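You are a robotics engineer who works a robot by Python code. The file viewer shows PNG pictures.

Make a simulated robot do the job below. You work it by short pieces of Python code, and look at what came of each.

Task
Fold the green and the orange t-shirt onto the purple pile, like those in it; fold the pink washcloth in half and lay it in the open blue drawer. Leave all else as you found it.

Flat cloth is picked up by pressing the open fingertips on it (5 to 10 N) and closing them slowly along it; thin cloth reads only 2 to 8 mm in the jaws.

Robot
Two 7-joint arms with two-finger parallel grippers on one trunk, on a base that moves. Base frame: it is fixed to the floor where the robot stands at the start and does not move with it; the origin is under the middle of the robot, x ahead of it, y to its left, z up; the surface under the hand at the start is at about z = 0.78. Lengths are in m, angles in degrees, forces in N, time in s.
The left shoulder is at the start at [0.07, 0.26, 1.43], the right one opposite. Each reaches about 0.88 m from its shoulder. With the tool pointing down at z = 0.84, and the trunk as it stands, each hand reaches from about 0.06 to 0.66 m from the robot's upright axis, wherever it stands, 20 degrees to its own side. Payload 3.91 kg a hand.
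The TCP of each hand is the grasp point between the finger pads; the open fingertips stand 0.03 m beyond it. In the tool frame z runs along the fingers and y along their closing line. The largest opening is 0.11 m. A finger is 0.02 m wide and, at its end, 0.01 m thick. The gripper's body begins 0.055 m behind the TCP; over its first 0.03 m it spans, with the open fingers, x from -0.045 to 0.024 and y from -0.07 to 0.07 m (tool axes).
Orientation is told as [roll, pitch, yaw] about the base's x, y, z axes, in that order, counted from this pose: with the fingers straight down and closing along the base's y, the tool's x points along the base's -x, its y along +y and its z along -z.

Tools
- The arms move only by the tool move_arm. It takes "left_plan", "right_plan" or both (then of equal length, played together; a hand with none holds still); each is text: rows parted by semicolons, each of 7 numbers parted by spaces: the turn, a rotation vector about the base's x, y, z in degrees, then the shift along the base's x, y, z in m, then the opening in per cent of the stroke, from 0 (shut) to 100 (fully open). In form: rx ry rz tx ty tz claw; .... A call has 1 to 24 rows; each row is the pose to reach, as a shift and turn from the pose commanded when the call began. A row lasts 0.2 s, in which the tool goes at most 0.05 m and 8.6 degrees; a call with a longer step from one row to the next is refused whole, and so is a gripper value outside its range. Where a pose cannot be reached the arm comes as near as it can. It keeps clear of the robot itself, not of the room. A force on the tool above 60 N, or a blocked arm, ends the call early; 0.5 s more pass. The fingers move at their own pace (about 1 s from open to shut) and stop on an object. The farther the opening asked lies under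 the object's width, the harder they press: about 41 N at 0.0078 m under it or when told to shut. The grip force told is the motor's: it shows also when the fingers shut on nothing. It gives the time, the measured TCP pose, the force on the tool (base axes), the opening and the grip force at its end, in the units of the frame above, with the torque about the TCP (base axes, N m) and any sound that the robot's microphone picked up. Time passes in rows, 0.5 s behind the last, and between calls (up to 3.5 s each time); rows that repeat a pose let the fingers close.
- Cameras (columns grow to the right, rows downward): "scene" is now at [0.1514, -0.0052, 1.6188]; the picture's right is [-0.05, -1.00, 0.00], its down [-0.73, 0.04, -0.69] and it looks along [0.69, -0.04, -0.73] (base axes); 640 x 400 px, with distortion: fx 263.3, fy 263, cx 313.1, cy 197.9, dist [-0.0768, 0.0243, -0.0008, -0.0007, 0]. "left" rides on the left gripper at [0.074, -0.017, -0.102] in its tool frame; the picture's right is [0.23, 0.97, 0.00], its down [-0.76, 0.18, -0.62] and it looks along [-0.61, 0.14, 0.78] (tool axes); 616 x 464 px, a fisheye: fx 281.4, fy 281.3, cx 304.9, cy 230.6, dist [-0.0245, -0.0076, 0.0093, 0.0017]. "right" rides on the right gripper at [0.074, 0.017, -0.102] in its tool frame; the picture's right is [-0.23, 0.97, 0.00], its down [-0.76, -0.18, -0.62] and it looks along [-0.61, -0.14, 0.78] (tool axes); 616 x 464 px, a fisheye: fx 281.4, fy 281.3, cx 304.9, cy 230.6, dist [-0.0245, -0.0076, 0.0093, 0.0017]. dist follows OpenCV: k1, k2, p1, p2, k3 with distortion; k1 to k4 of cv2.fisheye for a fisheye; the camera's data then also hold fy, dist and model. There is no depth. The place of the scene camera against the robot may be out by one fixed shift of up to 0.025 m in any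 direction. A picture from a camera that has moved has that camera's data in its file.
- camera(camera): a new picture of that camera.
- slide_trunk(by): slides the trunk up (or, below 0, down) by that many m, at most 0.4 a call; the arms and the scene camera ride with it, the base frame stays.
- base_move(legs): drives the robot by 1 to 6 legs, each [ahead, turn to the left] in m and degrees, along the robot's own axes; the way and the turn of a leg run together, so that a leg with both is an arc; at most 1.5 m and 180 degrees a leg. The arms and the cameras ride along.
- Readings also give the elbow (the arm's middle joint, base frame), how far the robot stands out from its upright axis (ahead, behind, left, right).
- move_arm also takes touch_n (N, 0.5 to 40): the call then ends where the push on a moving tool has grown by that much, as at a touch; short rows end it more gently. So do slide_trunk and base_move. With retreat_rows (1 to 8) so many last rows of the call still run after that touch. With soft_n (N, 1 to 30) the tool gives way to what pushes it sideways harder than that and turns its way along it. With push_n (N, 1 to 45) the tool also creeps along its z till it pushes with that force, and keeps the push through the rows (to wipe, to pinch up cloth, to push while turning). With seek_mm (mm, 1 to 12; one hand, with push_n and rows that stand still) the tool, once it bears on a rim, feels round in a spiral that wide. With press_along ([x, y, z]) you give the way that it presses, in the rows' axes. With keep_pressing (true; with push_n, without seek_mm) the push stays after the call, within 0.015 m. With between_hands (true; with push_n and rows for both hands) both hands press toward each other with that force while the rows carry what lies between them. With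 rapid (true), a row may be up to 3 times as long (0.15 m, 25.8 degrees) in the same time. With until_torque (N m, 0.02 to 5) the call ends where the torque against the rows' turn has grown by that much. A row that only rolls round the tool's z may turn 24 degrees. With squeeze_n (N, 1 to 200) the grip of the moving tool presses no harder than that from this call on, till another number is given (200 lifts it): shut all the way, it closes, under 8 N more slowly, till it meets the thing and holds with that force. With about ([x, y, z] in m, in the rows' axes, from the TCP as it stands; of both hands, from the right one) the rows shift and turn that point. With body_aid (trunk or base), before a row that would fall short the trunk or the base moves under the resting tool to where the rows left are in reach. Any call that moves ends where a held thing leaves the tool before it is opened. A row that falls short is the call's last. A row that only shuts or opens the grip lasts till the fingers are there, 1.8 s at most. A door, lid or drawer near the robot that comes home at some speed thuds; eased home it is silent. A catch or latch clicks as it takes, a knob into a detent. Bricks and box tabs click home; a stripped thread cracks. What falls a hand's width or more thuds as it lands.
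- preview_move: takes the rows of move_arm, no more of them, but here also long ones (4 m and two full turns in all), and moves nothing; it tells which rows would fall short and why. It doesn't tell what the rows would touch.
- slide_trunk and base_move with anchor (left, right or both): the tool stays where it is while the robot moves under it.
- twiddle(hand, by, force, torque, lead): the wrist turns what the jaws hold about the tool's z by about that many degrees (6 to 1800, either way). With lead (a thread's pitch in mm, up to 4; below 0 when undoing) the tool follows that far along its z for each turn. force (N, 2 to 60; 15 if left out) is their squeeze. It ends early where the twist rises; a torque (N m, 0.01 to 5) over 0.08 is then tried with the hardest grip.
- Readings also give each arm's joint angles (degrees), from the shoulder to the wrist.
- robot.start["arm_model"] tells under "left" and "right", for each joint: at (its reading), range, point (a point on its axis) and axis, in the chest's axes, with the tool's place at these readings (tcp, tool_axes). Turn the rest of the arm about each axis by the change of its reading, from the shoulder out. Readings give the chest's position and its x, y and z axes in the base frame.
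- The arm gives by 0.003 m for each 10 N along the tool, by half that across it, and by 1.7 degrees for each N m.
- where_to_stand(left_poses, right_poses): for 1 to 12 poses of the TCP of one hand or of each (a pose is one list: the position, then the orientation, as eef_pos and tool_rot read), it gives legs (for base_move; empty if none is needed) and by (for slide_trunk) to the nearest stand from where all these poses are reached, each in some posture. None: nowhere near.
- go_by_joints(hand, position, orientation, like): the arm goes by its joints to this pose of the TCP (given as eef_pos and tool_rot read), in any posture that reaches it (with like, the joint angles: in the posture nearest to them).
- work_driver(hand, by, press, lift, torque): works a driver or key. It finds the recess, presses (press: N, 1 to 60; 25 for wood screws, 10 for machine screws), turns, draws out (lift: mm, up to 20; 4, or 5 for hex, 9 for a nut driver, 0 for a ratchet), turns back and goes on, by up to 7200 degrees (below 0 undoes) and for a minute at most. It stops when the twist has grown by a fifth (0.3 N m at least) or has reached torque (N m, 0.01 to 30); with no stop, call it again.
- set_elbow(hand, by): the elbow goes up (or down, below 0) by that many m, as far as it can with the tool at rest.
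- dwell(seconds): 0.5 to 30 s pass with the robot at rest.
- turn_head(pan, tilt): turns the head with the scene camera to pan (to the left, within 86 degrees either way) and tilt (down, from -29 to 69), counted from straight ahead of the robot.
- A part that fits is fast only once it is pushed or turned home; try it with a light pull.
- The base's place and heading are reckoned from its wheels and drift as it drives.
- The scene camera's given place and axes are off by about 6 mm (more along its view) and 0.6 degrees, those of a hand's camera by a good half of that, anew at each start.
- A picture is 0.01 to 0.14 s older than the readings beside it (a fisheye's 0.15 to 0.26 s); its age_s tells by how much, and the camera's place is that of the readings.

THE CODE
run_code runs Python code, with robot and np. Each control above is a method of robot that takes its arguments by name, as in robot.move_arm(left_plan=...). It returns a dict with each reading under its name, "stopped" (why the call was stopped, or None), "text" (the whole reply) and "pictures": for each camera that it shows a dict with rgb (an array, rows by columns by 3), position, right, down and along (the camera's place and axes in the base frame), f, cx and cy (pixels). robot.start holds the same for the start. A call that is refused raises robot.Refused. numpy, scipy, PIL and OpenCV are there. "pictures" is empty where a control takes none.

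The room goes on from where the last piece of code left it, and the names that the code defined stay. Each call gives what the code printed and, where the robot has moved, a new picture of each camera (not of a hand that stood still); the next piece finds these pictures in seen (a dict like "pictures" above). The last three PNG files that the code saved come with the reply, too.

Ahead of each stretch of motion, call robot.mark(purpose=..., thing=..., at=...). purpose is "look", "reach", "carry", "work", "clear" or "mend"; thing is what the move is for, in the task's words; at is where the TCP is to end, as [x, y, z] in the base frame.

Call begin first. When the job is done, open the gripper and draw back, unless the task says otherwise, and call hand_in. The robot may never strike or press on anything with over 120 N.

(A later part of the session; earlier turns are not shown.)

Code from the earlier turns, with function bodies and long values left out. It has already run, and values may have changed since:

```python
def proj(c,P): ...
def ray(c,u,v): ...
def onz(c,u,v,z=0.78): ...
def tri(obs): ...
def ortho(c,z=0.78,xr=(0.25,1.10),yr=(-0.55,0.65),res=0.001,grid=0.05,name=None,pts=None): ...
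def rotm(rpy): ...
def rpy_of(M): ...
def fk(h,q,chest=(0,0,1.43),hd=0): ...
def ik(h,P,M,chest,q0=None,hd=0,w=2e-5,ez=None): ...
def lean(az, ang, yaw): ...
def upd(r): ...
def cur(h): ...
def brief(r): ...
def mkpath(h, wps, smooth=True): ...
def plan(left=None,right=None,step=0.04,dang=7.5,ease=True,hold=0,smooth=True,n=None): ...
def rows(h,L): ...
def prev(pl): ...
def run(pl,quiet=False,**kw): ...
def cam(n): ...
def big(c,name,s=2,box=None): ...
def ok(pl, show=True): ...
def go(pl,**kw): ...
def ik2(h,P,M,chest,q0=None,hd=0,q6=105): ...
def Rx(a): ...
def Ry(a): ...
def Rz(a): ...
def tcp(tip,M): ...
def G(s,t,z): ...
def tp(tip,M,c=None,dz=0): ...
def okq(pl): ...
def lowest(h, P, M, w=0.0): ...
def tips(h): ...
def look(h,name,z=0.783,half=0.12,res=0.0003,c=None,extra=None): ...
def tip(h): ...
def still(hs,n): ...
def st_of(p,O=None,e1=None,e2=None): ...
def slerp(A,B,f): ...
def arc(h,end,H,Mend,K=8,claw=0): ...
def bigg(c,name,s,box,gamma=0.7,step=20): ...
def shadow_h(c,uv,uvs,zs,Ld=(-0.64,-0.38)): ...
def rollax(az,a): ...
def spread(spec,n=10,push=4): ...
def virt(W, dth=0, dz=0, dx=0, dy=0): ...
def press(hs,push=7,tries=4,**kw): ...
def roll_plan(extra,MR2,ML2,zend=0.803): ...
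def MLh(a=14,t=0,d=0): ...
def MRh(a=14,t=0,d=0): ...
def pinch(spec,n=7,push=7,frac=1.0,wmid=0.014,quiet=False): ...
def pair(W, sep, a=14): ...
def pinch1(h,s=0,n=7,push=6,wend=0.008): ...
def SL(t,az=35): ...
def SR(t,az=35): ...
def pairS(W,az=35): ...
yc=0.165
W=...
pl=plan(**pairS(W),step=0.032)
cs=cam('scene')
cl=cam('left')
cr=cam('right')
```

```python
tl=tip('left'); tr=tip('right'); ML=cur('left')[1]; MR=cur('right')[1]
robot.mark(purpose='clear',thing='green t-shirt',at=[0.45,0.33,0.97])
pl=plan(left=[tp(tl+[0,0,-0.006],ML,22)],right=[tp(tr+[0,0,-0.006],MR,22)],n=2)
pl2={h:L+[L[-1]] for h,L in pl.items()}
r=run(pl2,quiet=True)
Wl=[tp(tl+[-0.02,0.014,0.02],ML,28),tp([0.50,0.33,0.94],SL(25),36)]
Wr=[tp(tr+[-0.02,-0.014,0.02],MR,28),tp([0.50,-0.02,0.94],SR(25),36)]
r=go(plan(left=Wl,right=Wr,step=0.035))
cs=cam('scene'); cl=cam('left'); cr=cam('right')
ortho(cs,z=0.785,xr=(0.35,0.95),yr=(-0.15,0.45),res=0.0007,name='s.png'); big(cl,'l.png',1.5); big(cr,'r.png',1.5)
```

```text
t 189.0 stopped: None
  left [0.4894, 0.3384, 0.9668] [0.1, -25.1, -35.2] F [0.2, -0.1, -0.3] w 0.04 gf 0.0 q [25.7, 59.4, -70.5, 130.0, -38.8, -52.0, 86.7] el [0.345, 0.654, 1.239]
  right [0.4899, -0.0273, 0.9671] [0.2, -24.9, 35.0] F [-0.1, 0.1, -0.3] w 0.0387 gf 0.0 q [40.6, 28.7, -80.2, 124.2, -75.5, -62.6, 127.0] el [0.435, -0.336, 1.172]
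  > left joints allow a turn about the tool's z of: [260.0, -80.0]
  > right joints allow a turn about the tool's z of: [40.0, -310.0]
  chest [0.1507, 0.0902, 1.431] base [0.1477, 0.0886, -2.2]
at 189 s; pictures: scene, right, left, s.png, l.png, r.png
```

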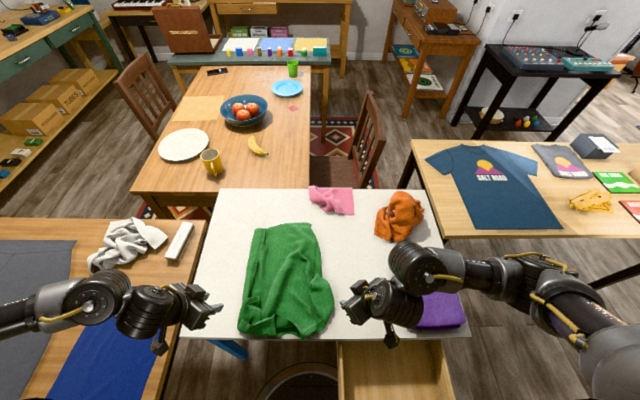

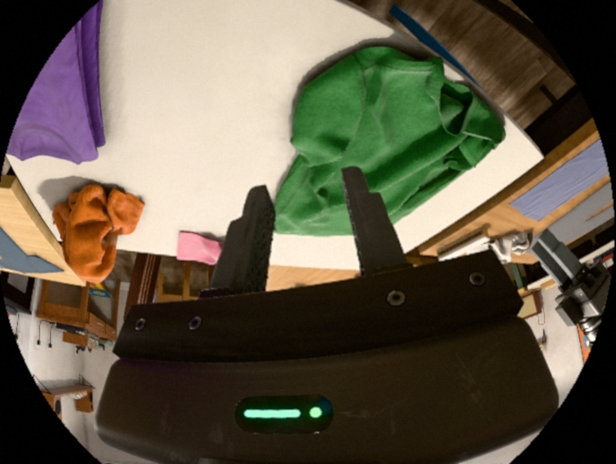

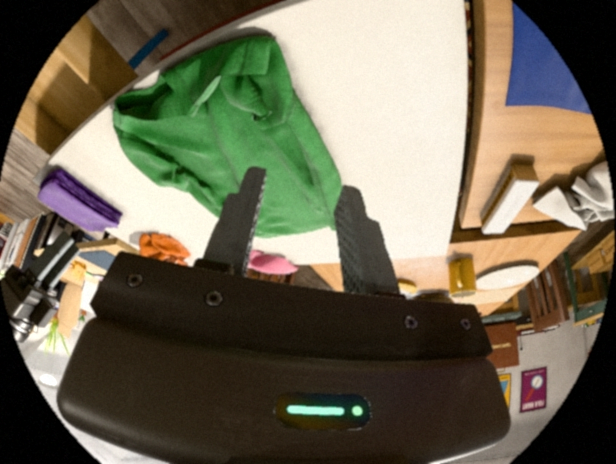

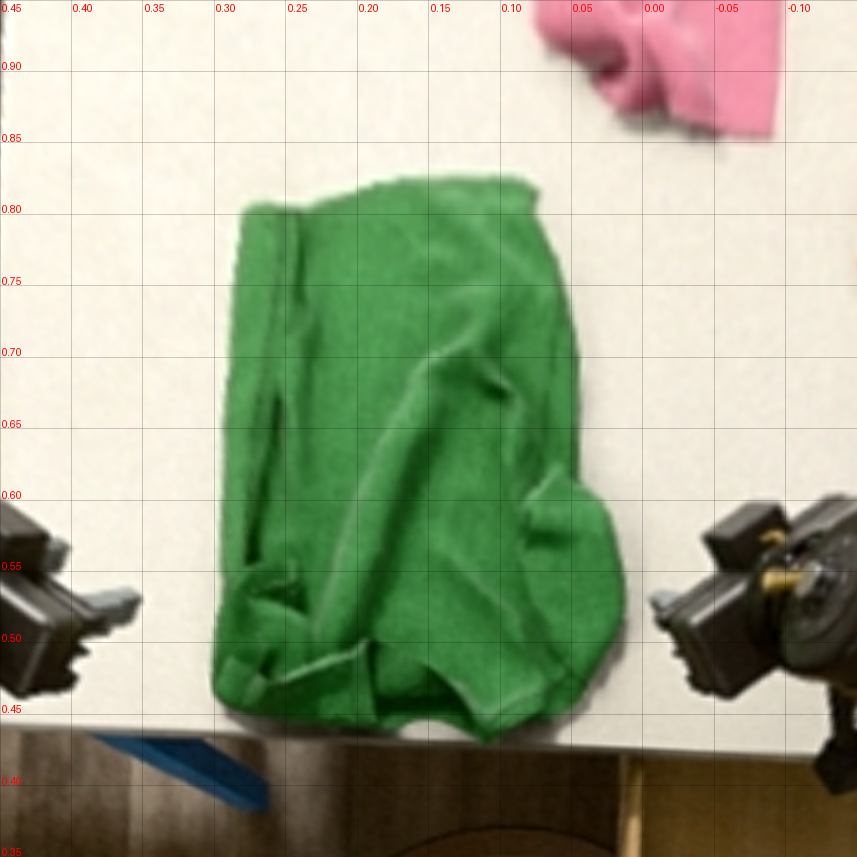

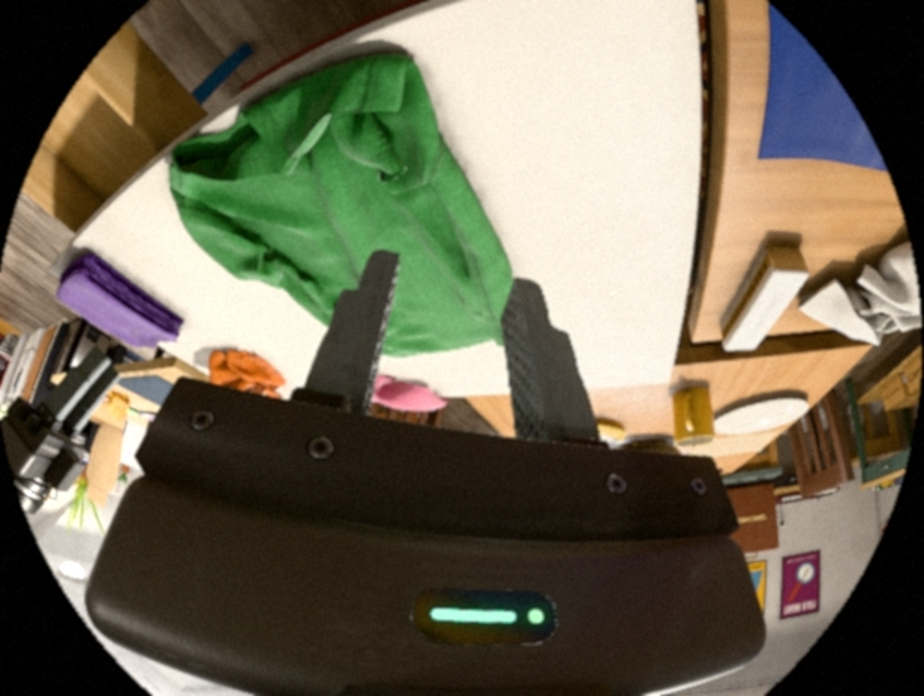

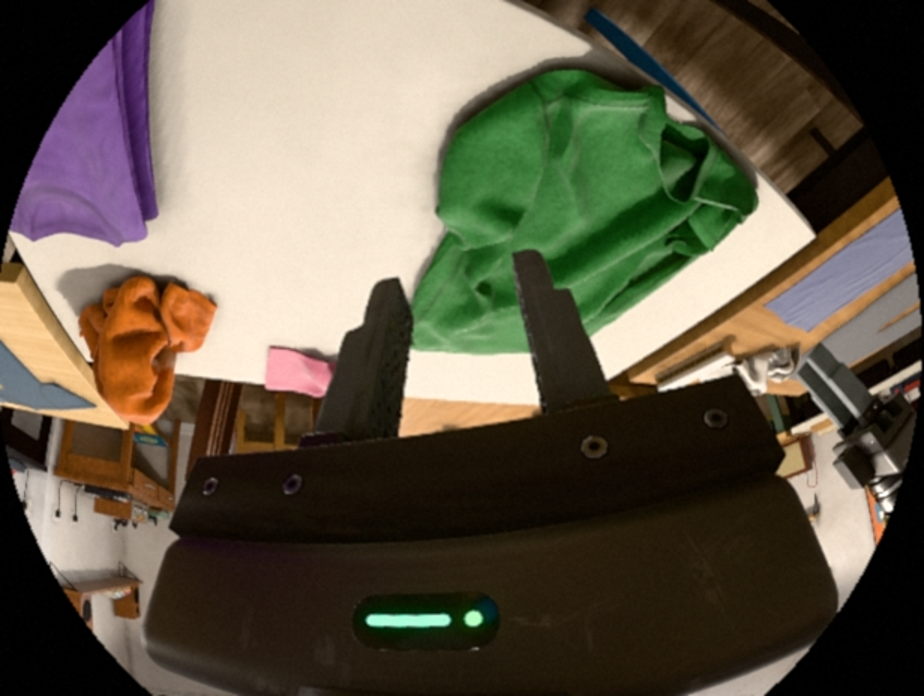

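```python
robot.mark(purpose='mend',thing='green t-shirt hem corners',at=[0.79,0.27,0.88])
Wl=[tp([0.66,0.31,0.93],SL(25,25),36),tp([0.79,0.275,0.86],SL(24,18),36)]
Wr=[tp([0.66,0.02,0.93],SR(25,28),36),tp([0.80,0.07,0.86],SR(24,22),36)]
r=go(plan(left=Wl,right=Wr,step=0.04))
cl=look('left','l.png',z=0.788,half=0.11,res=0.00025,c=[0.76,0.24]); cr=look('right','r.png',z=0.788,half=0.11,res=0.00025,c=[0.76,0.10])
```

```text
t 191.4 stopped: None
  left [0.7784, 0.2783, 0.888] [0.0, -23.8, -17.9] F [-0.3, 0.0, -0.2] w 0.04 gf 0.0 q [47.4, 24.8, -69.2, 63.7, -42.1, -34.2, 83.9] el [0.504, 0.4689, 1.1999]
  right [0.7884, 0.0654, 0.8881] [0.2, -24.1, 22.0] F [-0.2, -0.2, 0.0] w 0.0387 gf 0.1 q [54.7, -4.2, -79.4, 35.4, -38.1, -28.6, 82.0] el [0.522, -0.126, 1.22]
  > left joints allow a turn about the tool's z of: [310.0, -200.0]
  > right joints allow a turn about the tool's z of: [160.0, -310.0]
  chest [0.1504, 0.0901, 1.432] base [0.1477, 0.0886, -2.2]
at 191 s; pictures: scene, right, left, l.png, r.png
```

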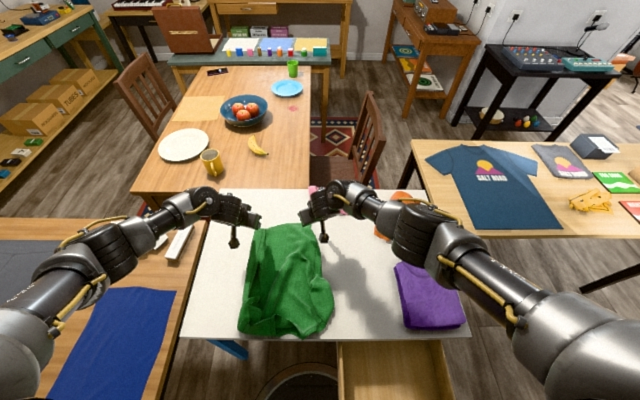

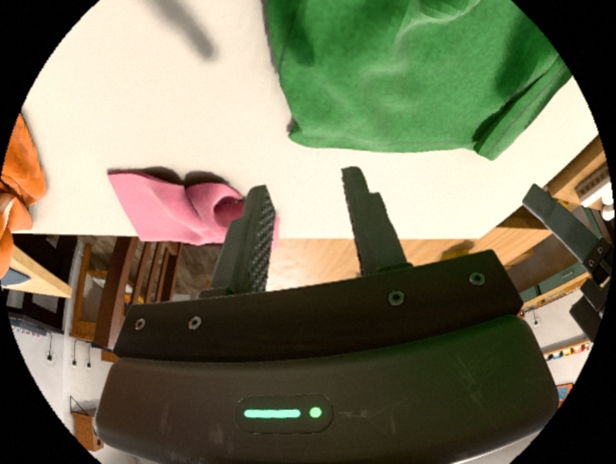

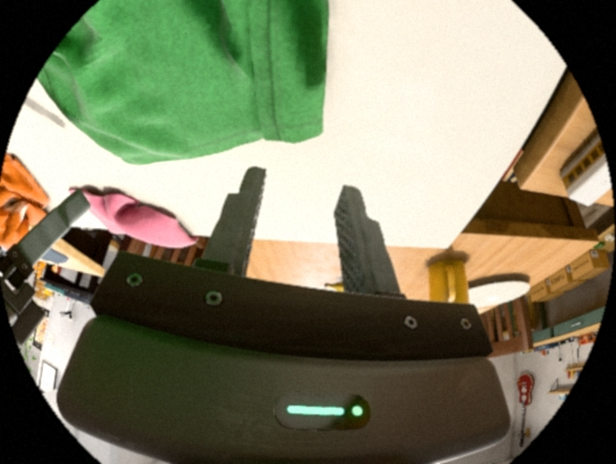

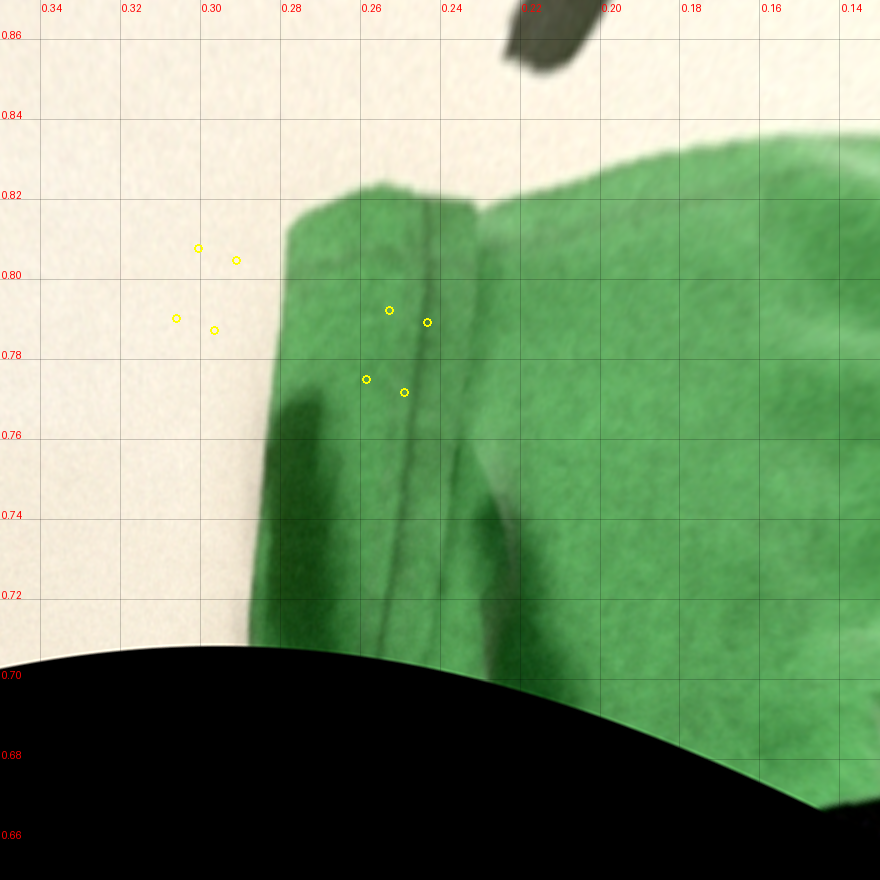

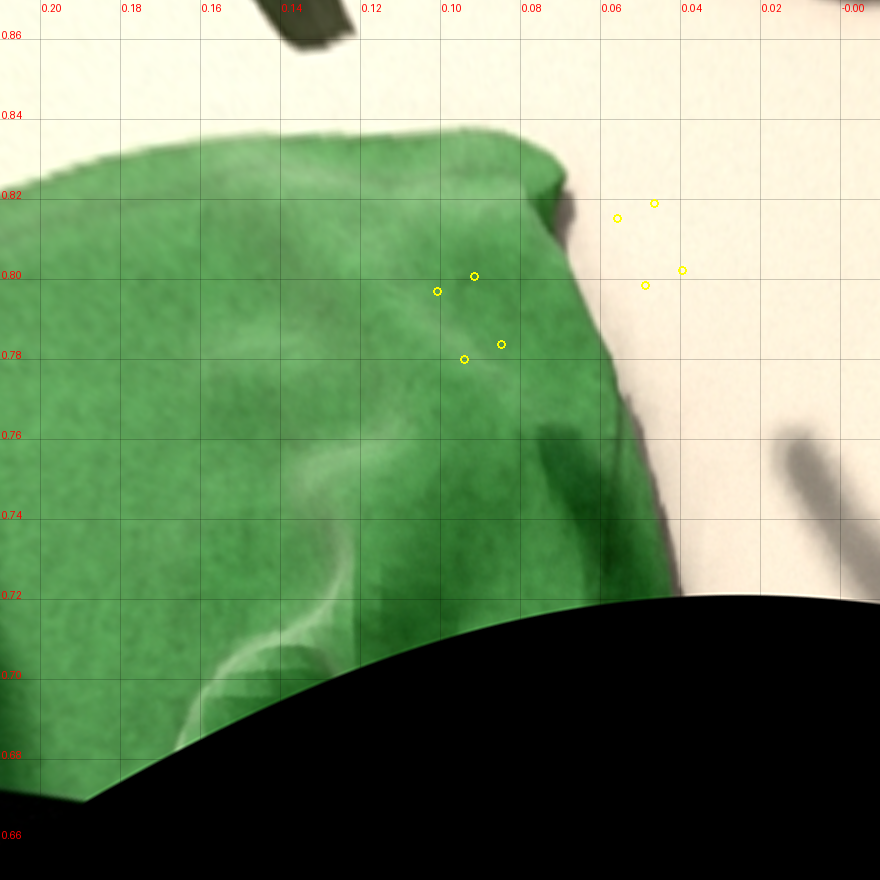

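```python
robot.mark(purpose='mend',thing='green t-shirt hem corners',at=[0.78,0.245,0.815])
MLa=SL(22,8); MRa=SR(22,20)
Wl=[tp([0.79,0.247,0.82],MLa,34),tp([0.79,0.2445,0.795],MLa,34)]
Wr=[tp([0.795,0.072,0.82],MRa,38),tp([0.793,0.073,0.795],MRa,38)]
r=go(plan(left=Wl,right=Wr,step=0.02),quiet=True)
r=press(['left','right'],push=5)
cl=look('left','l.png',z=0.788,half=0.08,res=0.0002); cr=look('right','r.png',z=0.788,half=0.08,res=0.0002)
```

```text
preview(5 rows): right hand would fall short: row 4, 5 (row 4: the arm is stretched; short by 0.007 m and 0.0 degrees; the last pose is in reach with the trunk moved by -0.15 m; with body_aid the robot looks for a place from which the rows are in reach)
Traceback (most recent call last):
  File "code82", line 5, in <module>
    r=go(plan(left=Wl,right=Wr,step=0.02),quiet=True)
  File "code8", line 11, in go
    if not ok(pl,False): raise RuntimeError('preview short')
                         ^^^^^^^^^^^^^^^^^^^^^^^^^^^^^^^^^^^
RuntimeError: preview short
at 191 s; pictures: scene
```

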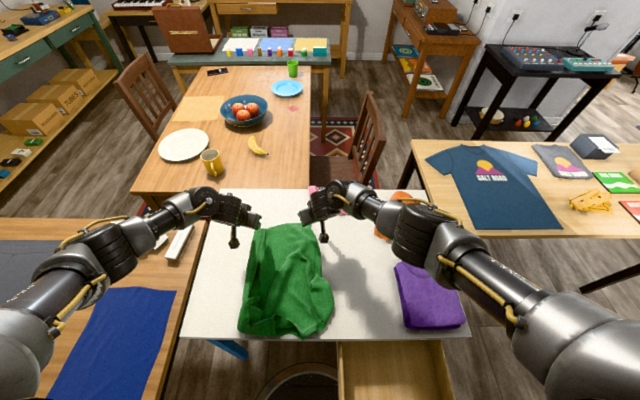

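```python
r=upd(robot.slide_trunk(by=-0.11,anchor='both'))
r=go(plan(left=Wl,right=Wr,step=0.02),quiet=True)
r=press(['left','right'],push=5); brief(r)
cl=look('left','l.png',z=0.788,half=0.08,res=0.0002); cr=look('right','r.png',z=0.788,half=0.08,res=0.0002)
```

```text
press 2 [(array([0.79 , 0.244, 0.789]), [0.0, 0.7, 4.1]), (array([0.792, 0.073, 0.786]), [-0.1, -0.8, 5.6])]
t 198.2 stopped: None
  left [0.7784, 0.2457, 0.8164] [0.2, -22.3, -8.4] F [0.0, 0.7, 4.1] w 0.0372 gf 0.1 q [50.0, 21.1, -66.1, 67.2, -52.5, -44.1, 100.7] el [0.52, 0.446, 1.098]
  right [0.7818, 0.0694, 0.8136] [0.1, -22.1, 20.1] F [-0.1, -0.8, 5.6] w 0.0416 gf 0.3 q [56.6, -2.2, -75.9, 43.6, -46.7, -35.4, 89.3] el [0.531, -0.14, 1.121]
  > left joints allow a turn about the tool's z of: [320.0, -200.0]
  > right joints allow a turn about the tool's z of: [160.0, -320.0]
  chest [0.1495, 0.0897, 1.3221] base [0.1477, 0.0886, -2.2]
at 198 s; pictures: scene, right, left, l.png, r.png
```

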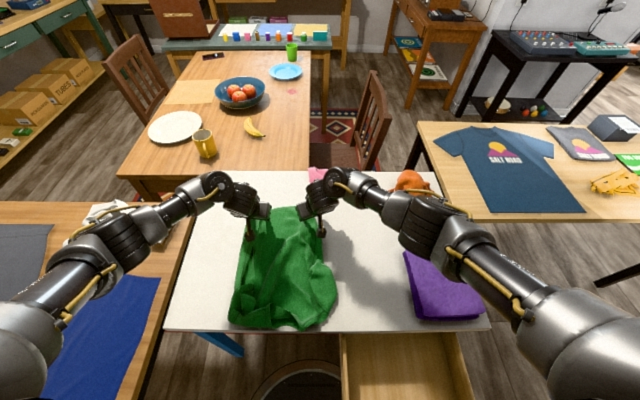

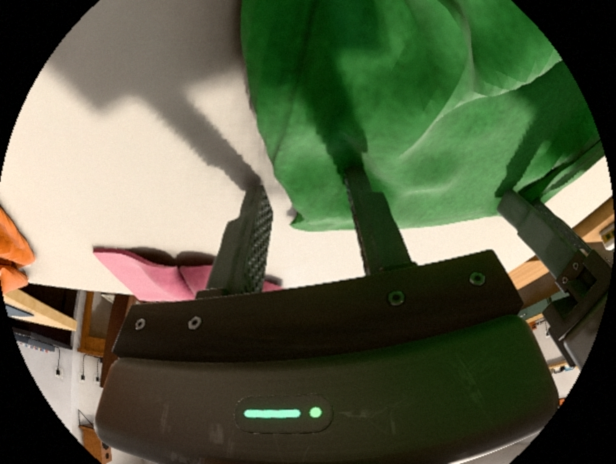

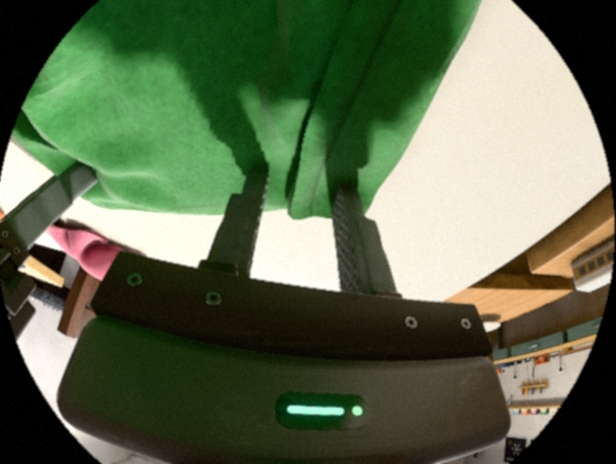

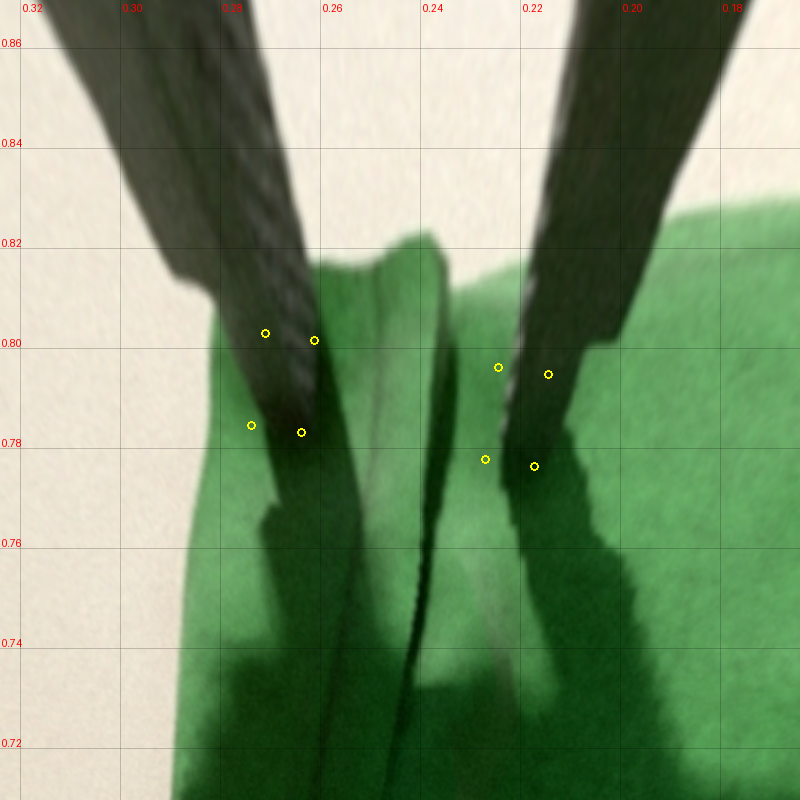

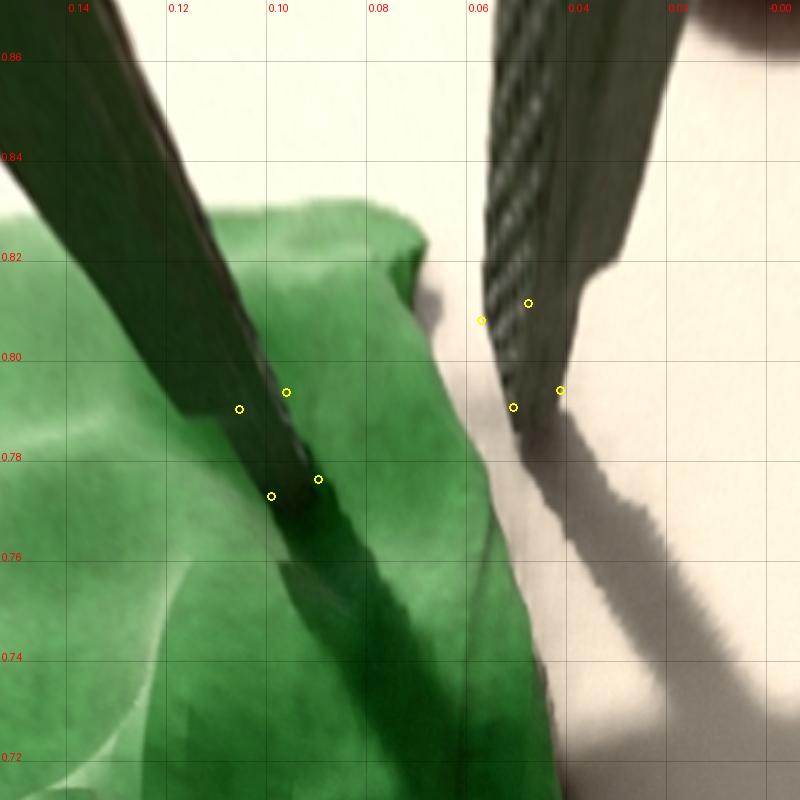

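```python
r=pinch({'left':1,'right':1},n=7,push=4)
cl=cam('left'); cr=cam('right'); big(cl,'l.png',3,(180,60,440,260)); big(cr,'r.png',3,(180,60,440,260))
```

```text
t 201.1 stopped: None
  left [0.7803, 0.261, 0.8165] [-0.2, -22.3, -8.1] F [-0.2, -0.4, 3.7] w 0.0026 gf 16.1 q [49.8, 22.8, -65.5, 67.6, -52.2, -42.8, 99.7] el [0.517, 0.457, 1.099]
  right [0.7758, 0.0865, 0.8137] [-0.2, -22.2, 19.8] F [-0.1, -0.7, 3.8] w 0.0039 gf 5.8 q [56.2, -4.0, -75.8, 43.2, -46.3, -37.1, 90.1] el [0.529, -0.128, 1.119]
  > left joints allow a turn about the tool's z of: [320.0, -200.0]
  > right joints allow a turn about the tool's z of: [160.0, -320.0]
  chest [0.1496, 0.0897, 1.322] base [0.1477, 0.0886, -2.2]
at 201 s; pictures: scene, right, left, l.png, r.png
```

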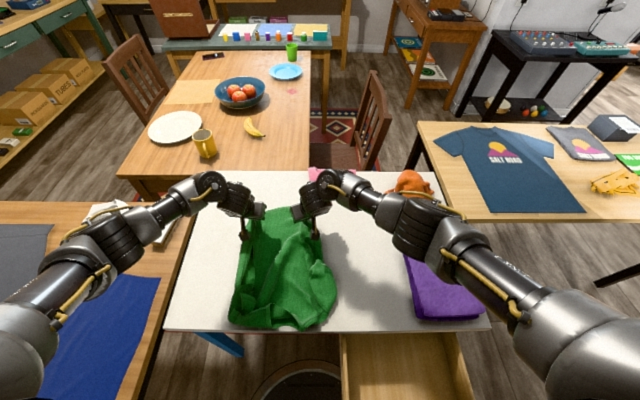

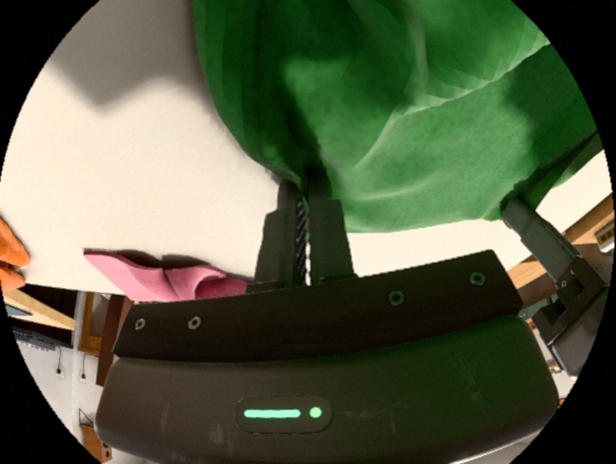

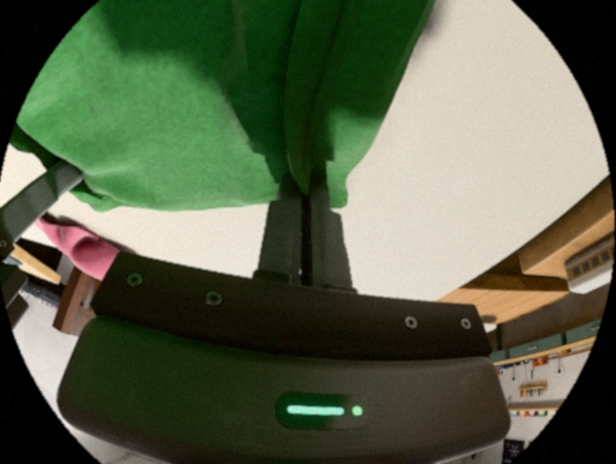

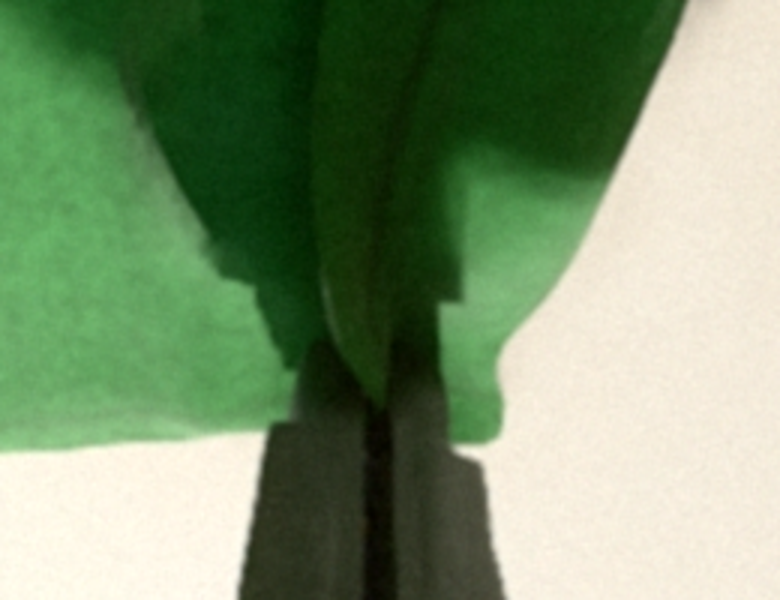

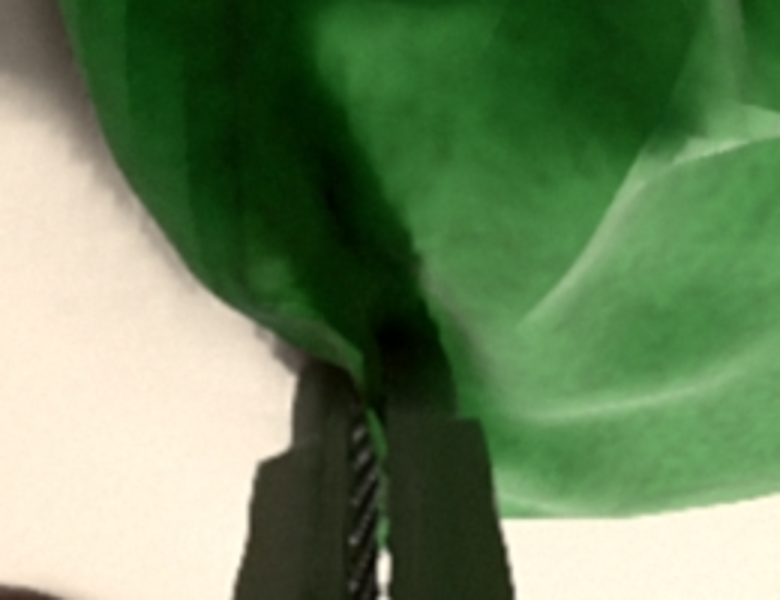

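```python
def pairT(W):
    Lw=[];Rw=[]
    for P,t,sep,az in W:
        o=np.array([0,sep/2,0]); Lw.append(tp(np.array(P)+o,SL(t,az),None)); Rw.append(tp(np.array(P)-o,SR(t,az),None))
    return dict(left=Lw,right=Rw)
for fin in [([0.50,0.145,1.21],60,0.29,35),([0.50,0.145,1.21],50,0.29,45),([0.47,0.145,1.20],65,0.29,50),([0.53,0.145,1.21],60,0.29,30)]:
    W=[([0.775,0.168,0.85],26,0.21,15),([0.69,0.155,0.99],38,0.265,20),([0.59,0.148,1.12],50,0.285,28),fin]
    pl=plan(**pairT(W),step=0.035); print(fin); ok(pl)
```

```text
([0.5, 0.145, 1.21], 60, 0.29, 35)
preview(17 rows): left hand would fall short: row 11, 12, 13, 14, 15, 16, 17 (row 11: joint 4 at its end (1 is at the shoulder); short by 0.019 m and 2.0 degrees; the last pose is in reach with the trunk moved by -0.3 m; with body_aid the robot looks for a place from which the rows are in reach)
right hand would fall short: row 10, 11, 12, 13, 14, 15, 16, 17 (row 10: joint 5, 7 at its end (1 is at the shoulder); short by 0.009 m and 1.0 degrees; the last pose is in reach with the trunk moved by -0.35 m; with body_aid the robot looks for a place from which the rows are in reach)
([0.5, 0.145, 1.21], 50, 0.29, 45)
preview(17 rows): left hand would fall short: row 11, 12, 13, 14, 15, 16, 17 (row 11: joint 4 at its end (1 is at the shoulder); short by 0.019 m and 2.0 degrees; the last pose is in reach with the trunk moved by -0.2 m; with body_aid the robot looks for a place from which the rows are in reach)
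right hand would fall short: row 10, 11, 12, 13, 14, 15, 16, 17 (row 10: joint 5, 7 at its end (1 is at the shoulder); short by 0.009 m and 1.0 degrees; the last pose is in reach with the trunk moved by -0.2 m; with body_aid the robot looks for a place from which the rows are in reach)
([0.47, 0.145, 1.2], 65, 0.29, 50)
preview(17 rows): left hand would fall short: row 11, 12, 13, 14, 15, 16, 17 (row 11: joint 4 at its end (1 is at the shoulder); short by 0.028 m and 2.0 degrees; the last pose is in reach with the trunk moved by -0.3 m; with body_aid the robot looks for a place from which the rows are in reach)
right hand would fall short: row 10, 11, 12, 13, 14, 15, 16, 17 (row 10: joint 5, 7 at its end (1 is at the shoulder); short by 0.018 m and 1.0 degrees; the last pose is in reach with the trunk moved by -0.3 m; with body_aid the robot looks for a place from which the rows are in reach)
([0.53, 0.145, 1.21], 60, 0.29, 30)
preview(16 rows): left hand would fall short: row 11, 12, 13, 14, 15, 16 (row 11: joint 4 at its end (1 is at the shoulder); short by 0.03 m and 3.0 degrees; the last pose is in reach with the trunk moved by -0.25 m; with body_aid the robot looks for a place from which the rows are in reach)
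right hand would fall short: row 10, 11, 12, 13, 14, 15, 16 (row 10: joint 5, 7 at its end (1 is at the shoulder); short by 0.019 m and 2.0 degrees; the last pose is in reach with the trunk moved by -0.25 m; with body_aid the robot looks for a place from which the rows are in reach)
at 201 s; pictures: scene
```

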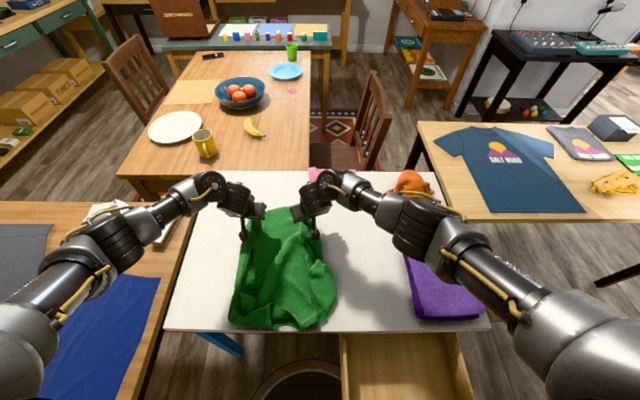

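```python
robot.mark(purpose='mend',thing='green t-shirt',at=[0.68,0.29,1.02])
W=[([0.778,0.168,0.84],25,0.20,14),([0.745,0.16,0.91],30,0.25,17),([0.70,0.155,0.99],36,0.28,20)]
r=go(plan(**pairT(W),step=0.025,hold=1))
cs=cam('scene'); cl=cam('left'); cr=cam('right')
big(cs,'s.png',4,(180,150,420,350)); big(cl,'l.png',1.5); big(cr,'r.png',1.5)
```

```text
t 203.9 stopped: None
  left [0.6842, 0.3022, 1.012] [0.2, -35.9, -20.0] F [-0.2, -2.0, -0.4] w 0.0026 gf 16.3 q [64.8, 46.5, -72.6, 122.6, -72.2, -43.3, 133.5] el [0.498, 0.591, 1.21]
  right [0.6834, 0.0095, 1.0118] [0.4, -35.8, 19.8] F [-0.6, 2.1, -0.4] w 0.0042 gf 6.8 q [69.7, 19.2, -78.0, 111.1, -83.3, -48.5, 149.3] el [0.554, -0.281, 1.2]
  > left joints allow a turn about the tool's z of: [310.0, -40.0]
  > right joints allow a turn about the tool's z of: [20.0, -340.0]
  chest [0.151, 0.0901, 1.3213] base [0.1477, 0.0886, -2.2]
at 204 s; pictures: scene, right, left, s.png, l.png, r.png
```

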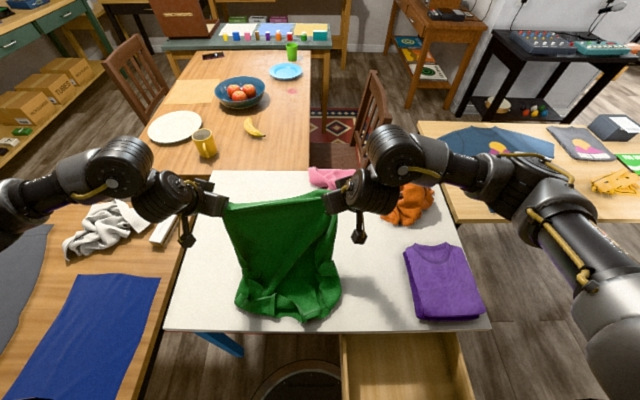

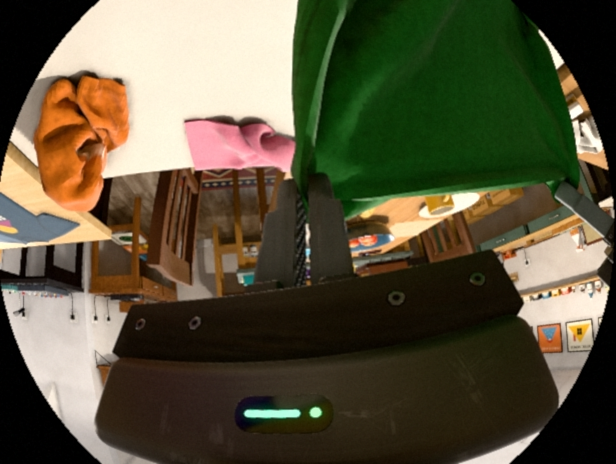

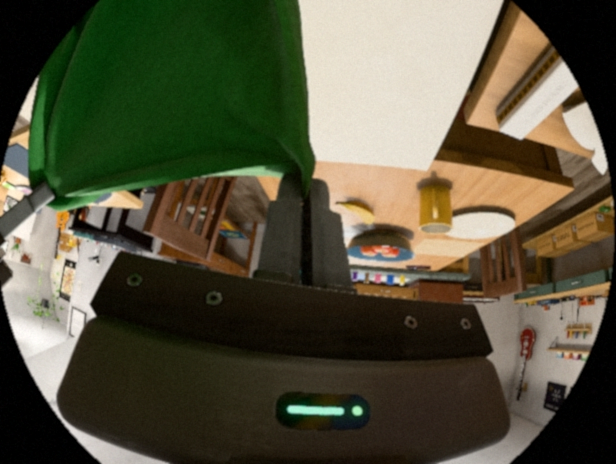

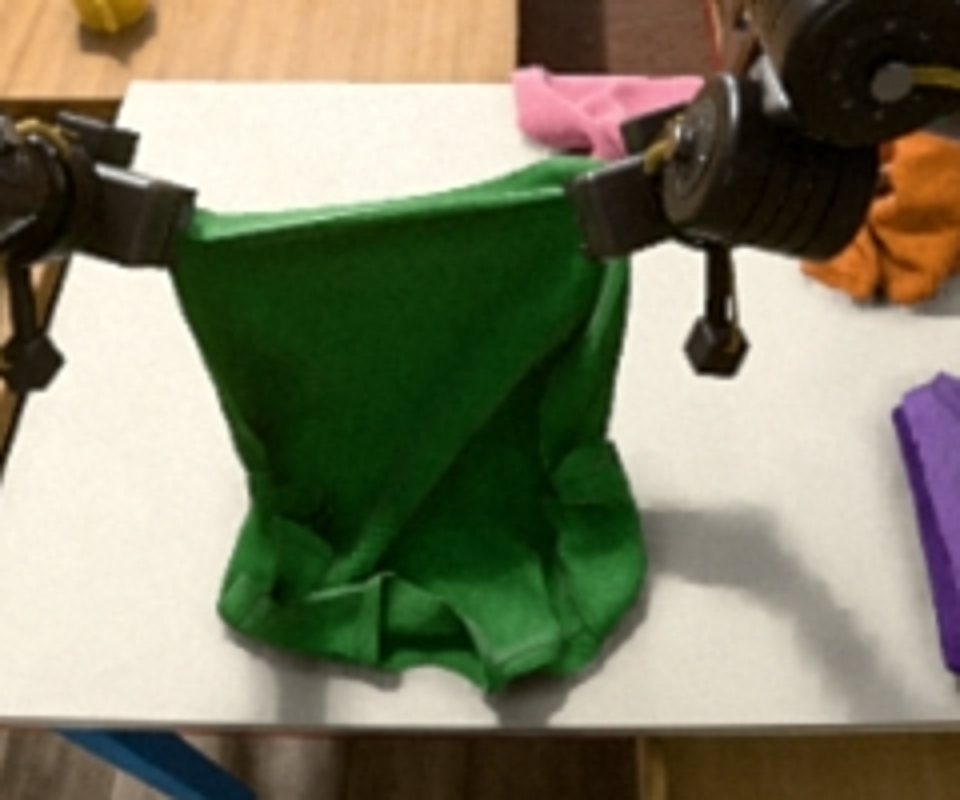

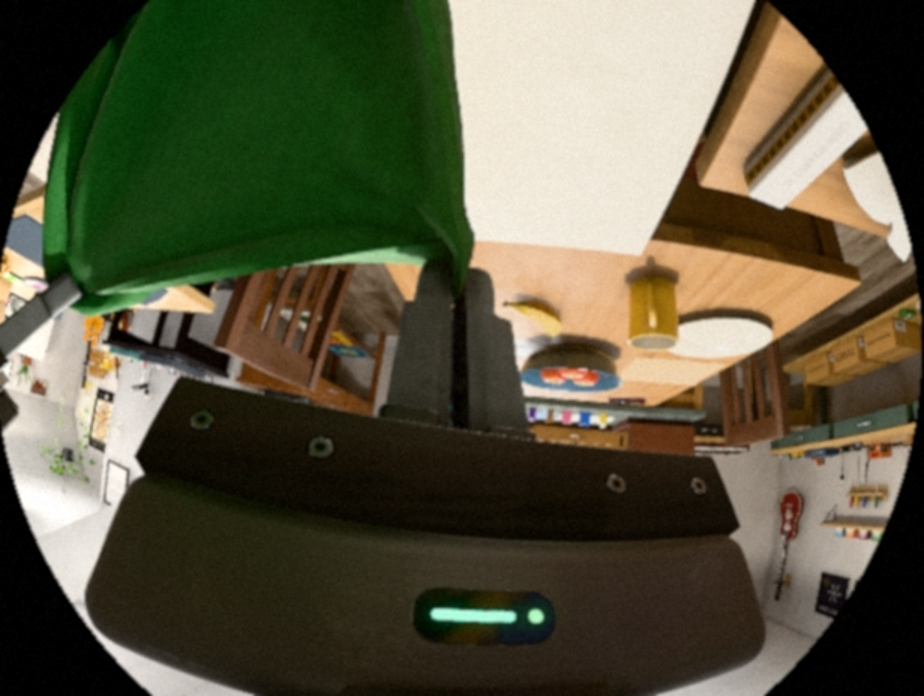

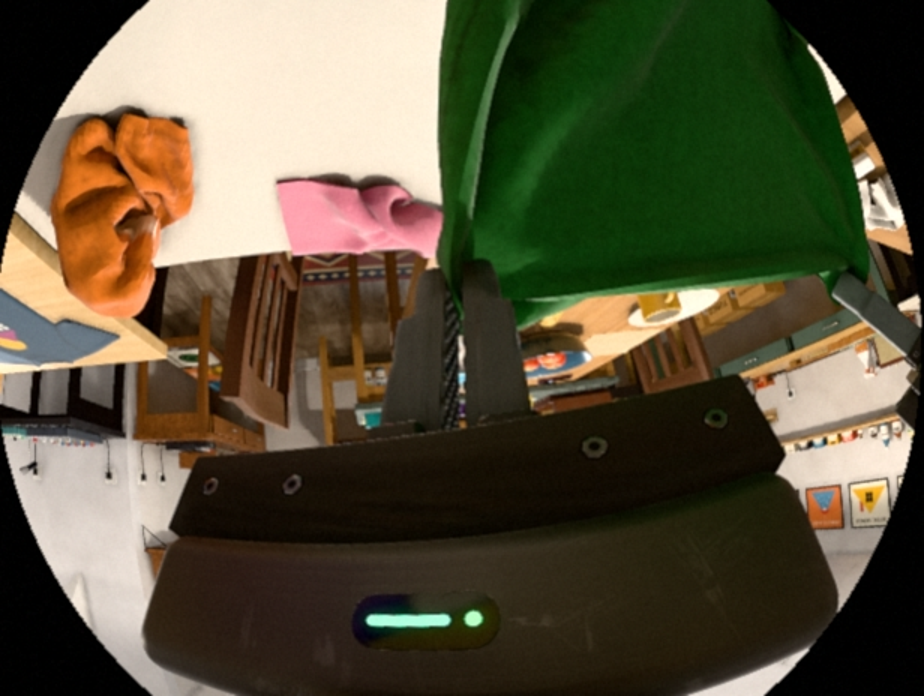

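```python
for fin in [([0.76,0.15,1.21],70,0.278,25),([0.74,0.15,1.21],75,0.278,20),([0.78,0.15,1.21],65,0.278,30)]:
    W=[([0.72,0.153,1.10],55,0.278,22),fin]
    pl=plan(**pairT(W),step=0.035); print(fin); ok(pl)
```

```text
([0.76, 0.15, 1.21], 70, 0.278, 25)
preview(8 rows): every row is in reach
([0.74, 0.15, 1.21], 75, 0.278, 20)
preview(7 rows): every row is in reach
([0.78, 0.15, 1.21], 65, 0.278, 30)
preview(8 rows): every row is in reach
at 204 s; pictures: scene
```

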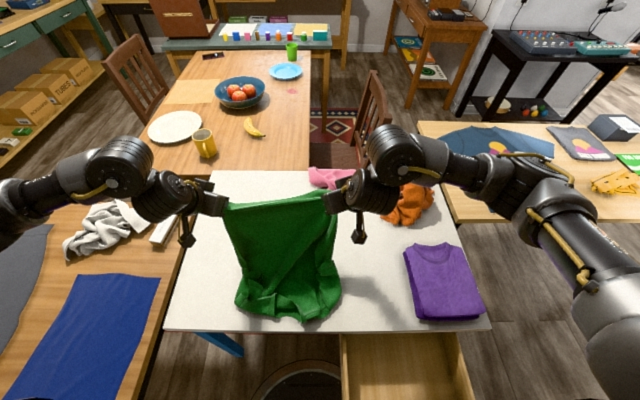

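```python
robot.mark(purpose='mend',thing='green t-shirt',at=[0.69,0.30,1.23])
for xf in (0.70,0.72,0.74):
    W=[([0.705,0.153,1.10],56,0.278,23),([xf,0.15,1.22],72,0.278,27)]
    pl=plan(**pairT(W),step=0.035)
    if ok(pl): break
r=run(pl)
cs=cam('scene'); cl=cam('left'); cr=cam('right')
big(cs,'s.png',3,(140,40,460,330))
```

```text
preview(8 rows): every row is in reach
t 206.1 stopped: None
  left [0.6739, 0.3012, 1.2309] [0.2, -71.8, -26.8] F [-0.4, -1.7, 0.2] w 0.0026 gf 15.9 q [67.5, 61.0, -54.3, 143.8, -52.9, -46.9, 120.8] el [0.438, 0.658, 1.26]
  right [0.6741, -0.0029, 1.2295] [-0.7, -72.0, 27.6] F [-1.2, 1.3, 0.1] w 0.0039 gf 7.0 q [94.6, 30.2, -86.5, 137.7, -66.9, -62.5, 154.5] el [0.546, -0.349, 1.351]
  > left joints allow a turn about the tool's z of: [290.0, -50.0]
  > right joints allow a turn about the tool's z of: [20.0, -330.0]
  chest [0.1504, 0.0894, 1.3215] base [0.1477, 0.0886, -2.2]
at 206 s; pictures: scene, right, left, s.png
```

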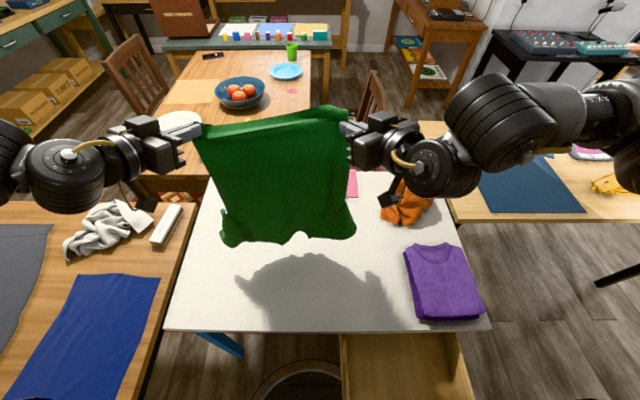

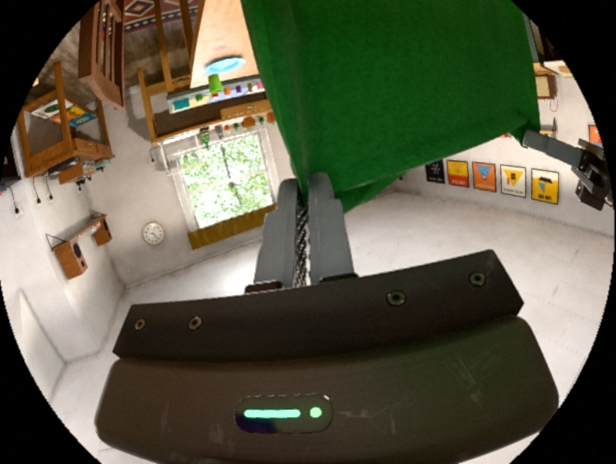

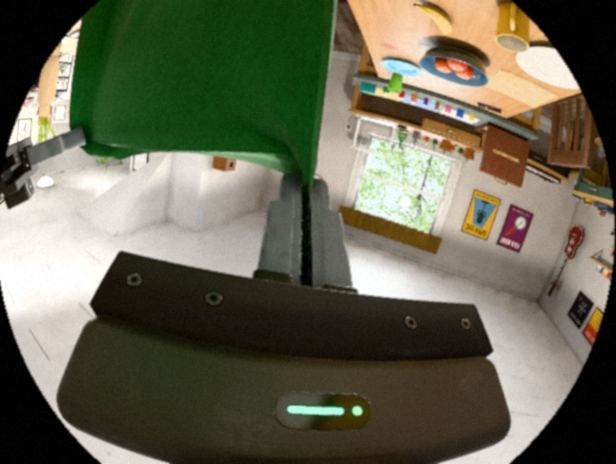

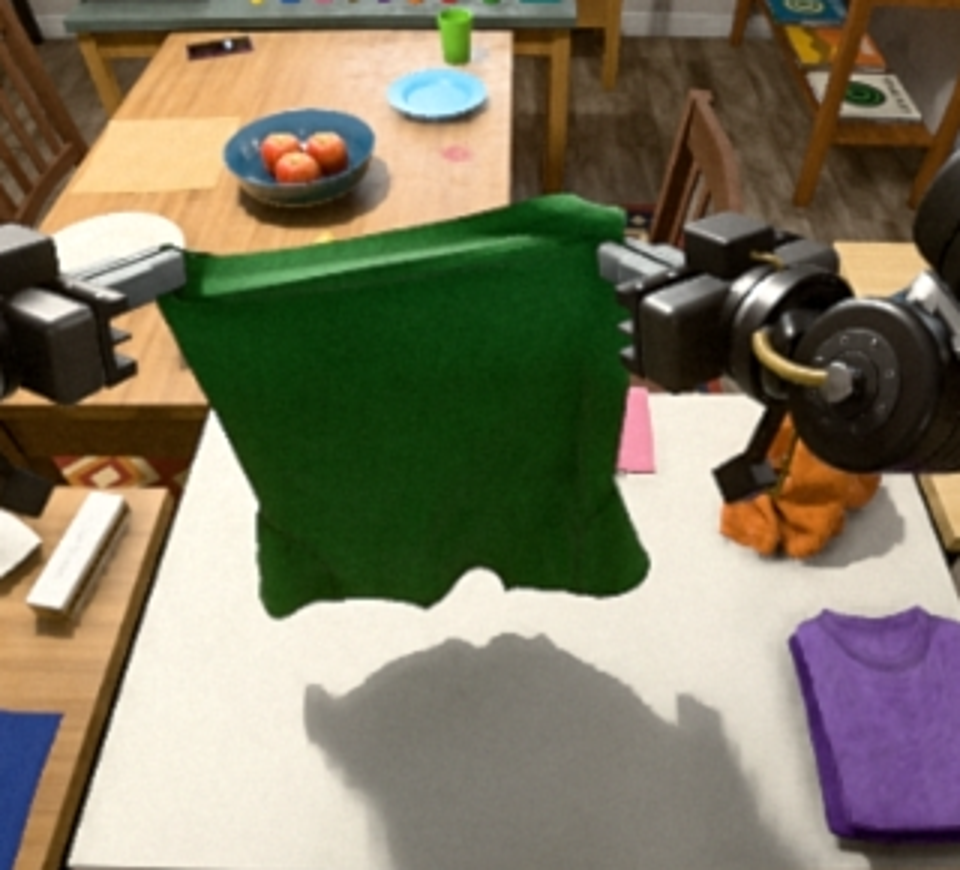

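```python
robot.mark(purpose='mend',thing='green t-shirt',at=[0.42,0.31,1.23])
r=upd(robot.base_move(legs=[[-0.255,0]])); brief(r)
cs=cam('scene'); big(cs,'s.png',3,(140,40,460,330))
print(tip('left'),tip('right'))
```

```text
t 208.7 stopped: None
  left [0.4172, 0.3092, 1.2308] [0.2, -71.9, -26.9] F [-0.2, -1.5, -0.6] w 0.0026 gf 16.0 q [67.3, 60.9, -54.3, 143.7, -52.8, -47.0, 120.6] el [0.183, 0.666, 1.259]
  right [0.4173, 0.0057, 1.2301] [-0.7, -72.1, 27.7] F [-0.9, 1.2, -0.2] w 0.0039 gf 6.3 q [94.4, 30.2, -86.3, 137.7, -66.7, -62.6, 154.2] el [0.291, -0.3411, 1.35]
  chest [-0.1068, 0.0978, 1.3216] base [-0.1039, 0.1014, -2.1]
[0.443 0.296 1.221] [0.443 0.019 1.221]
at 209 s; pictures: scene, right, left, s.png
```

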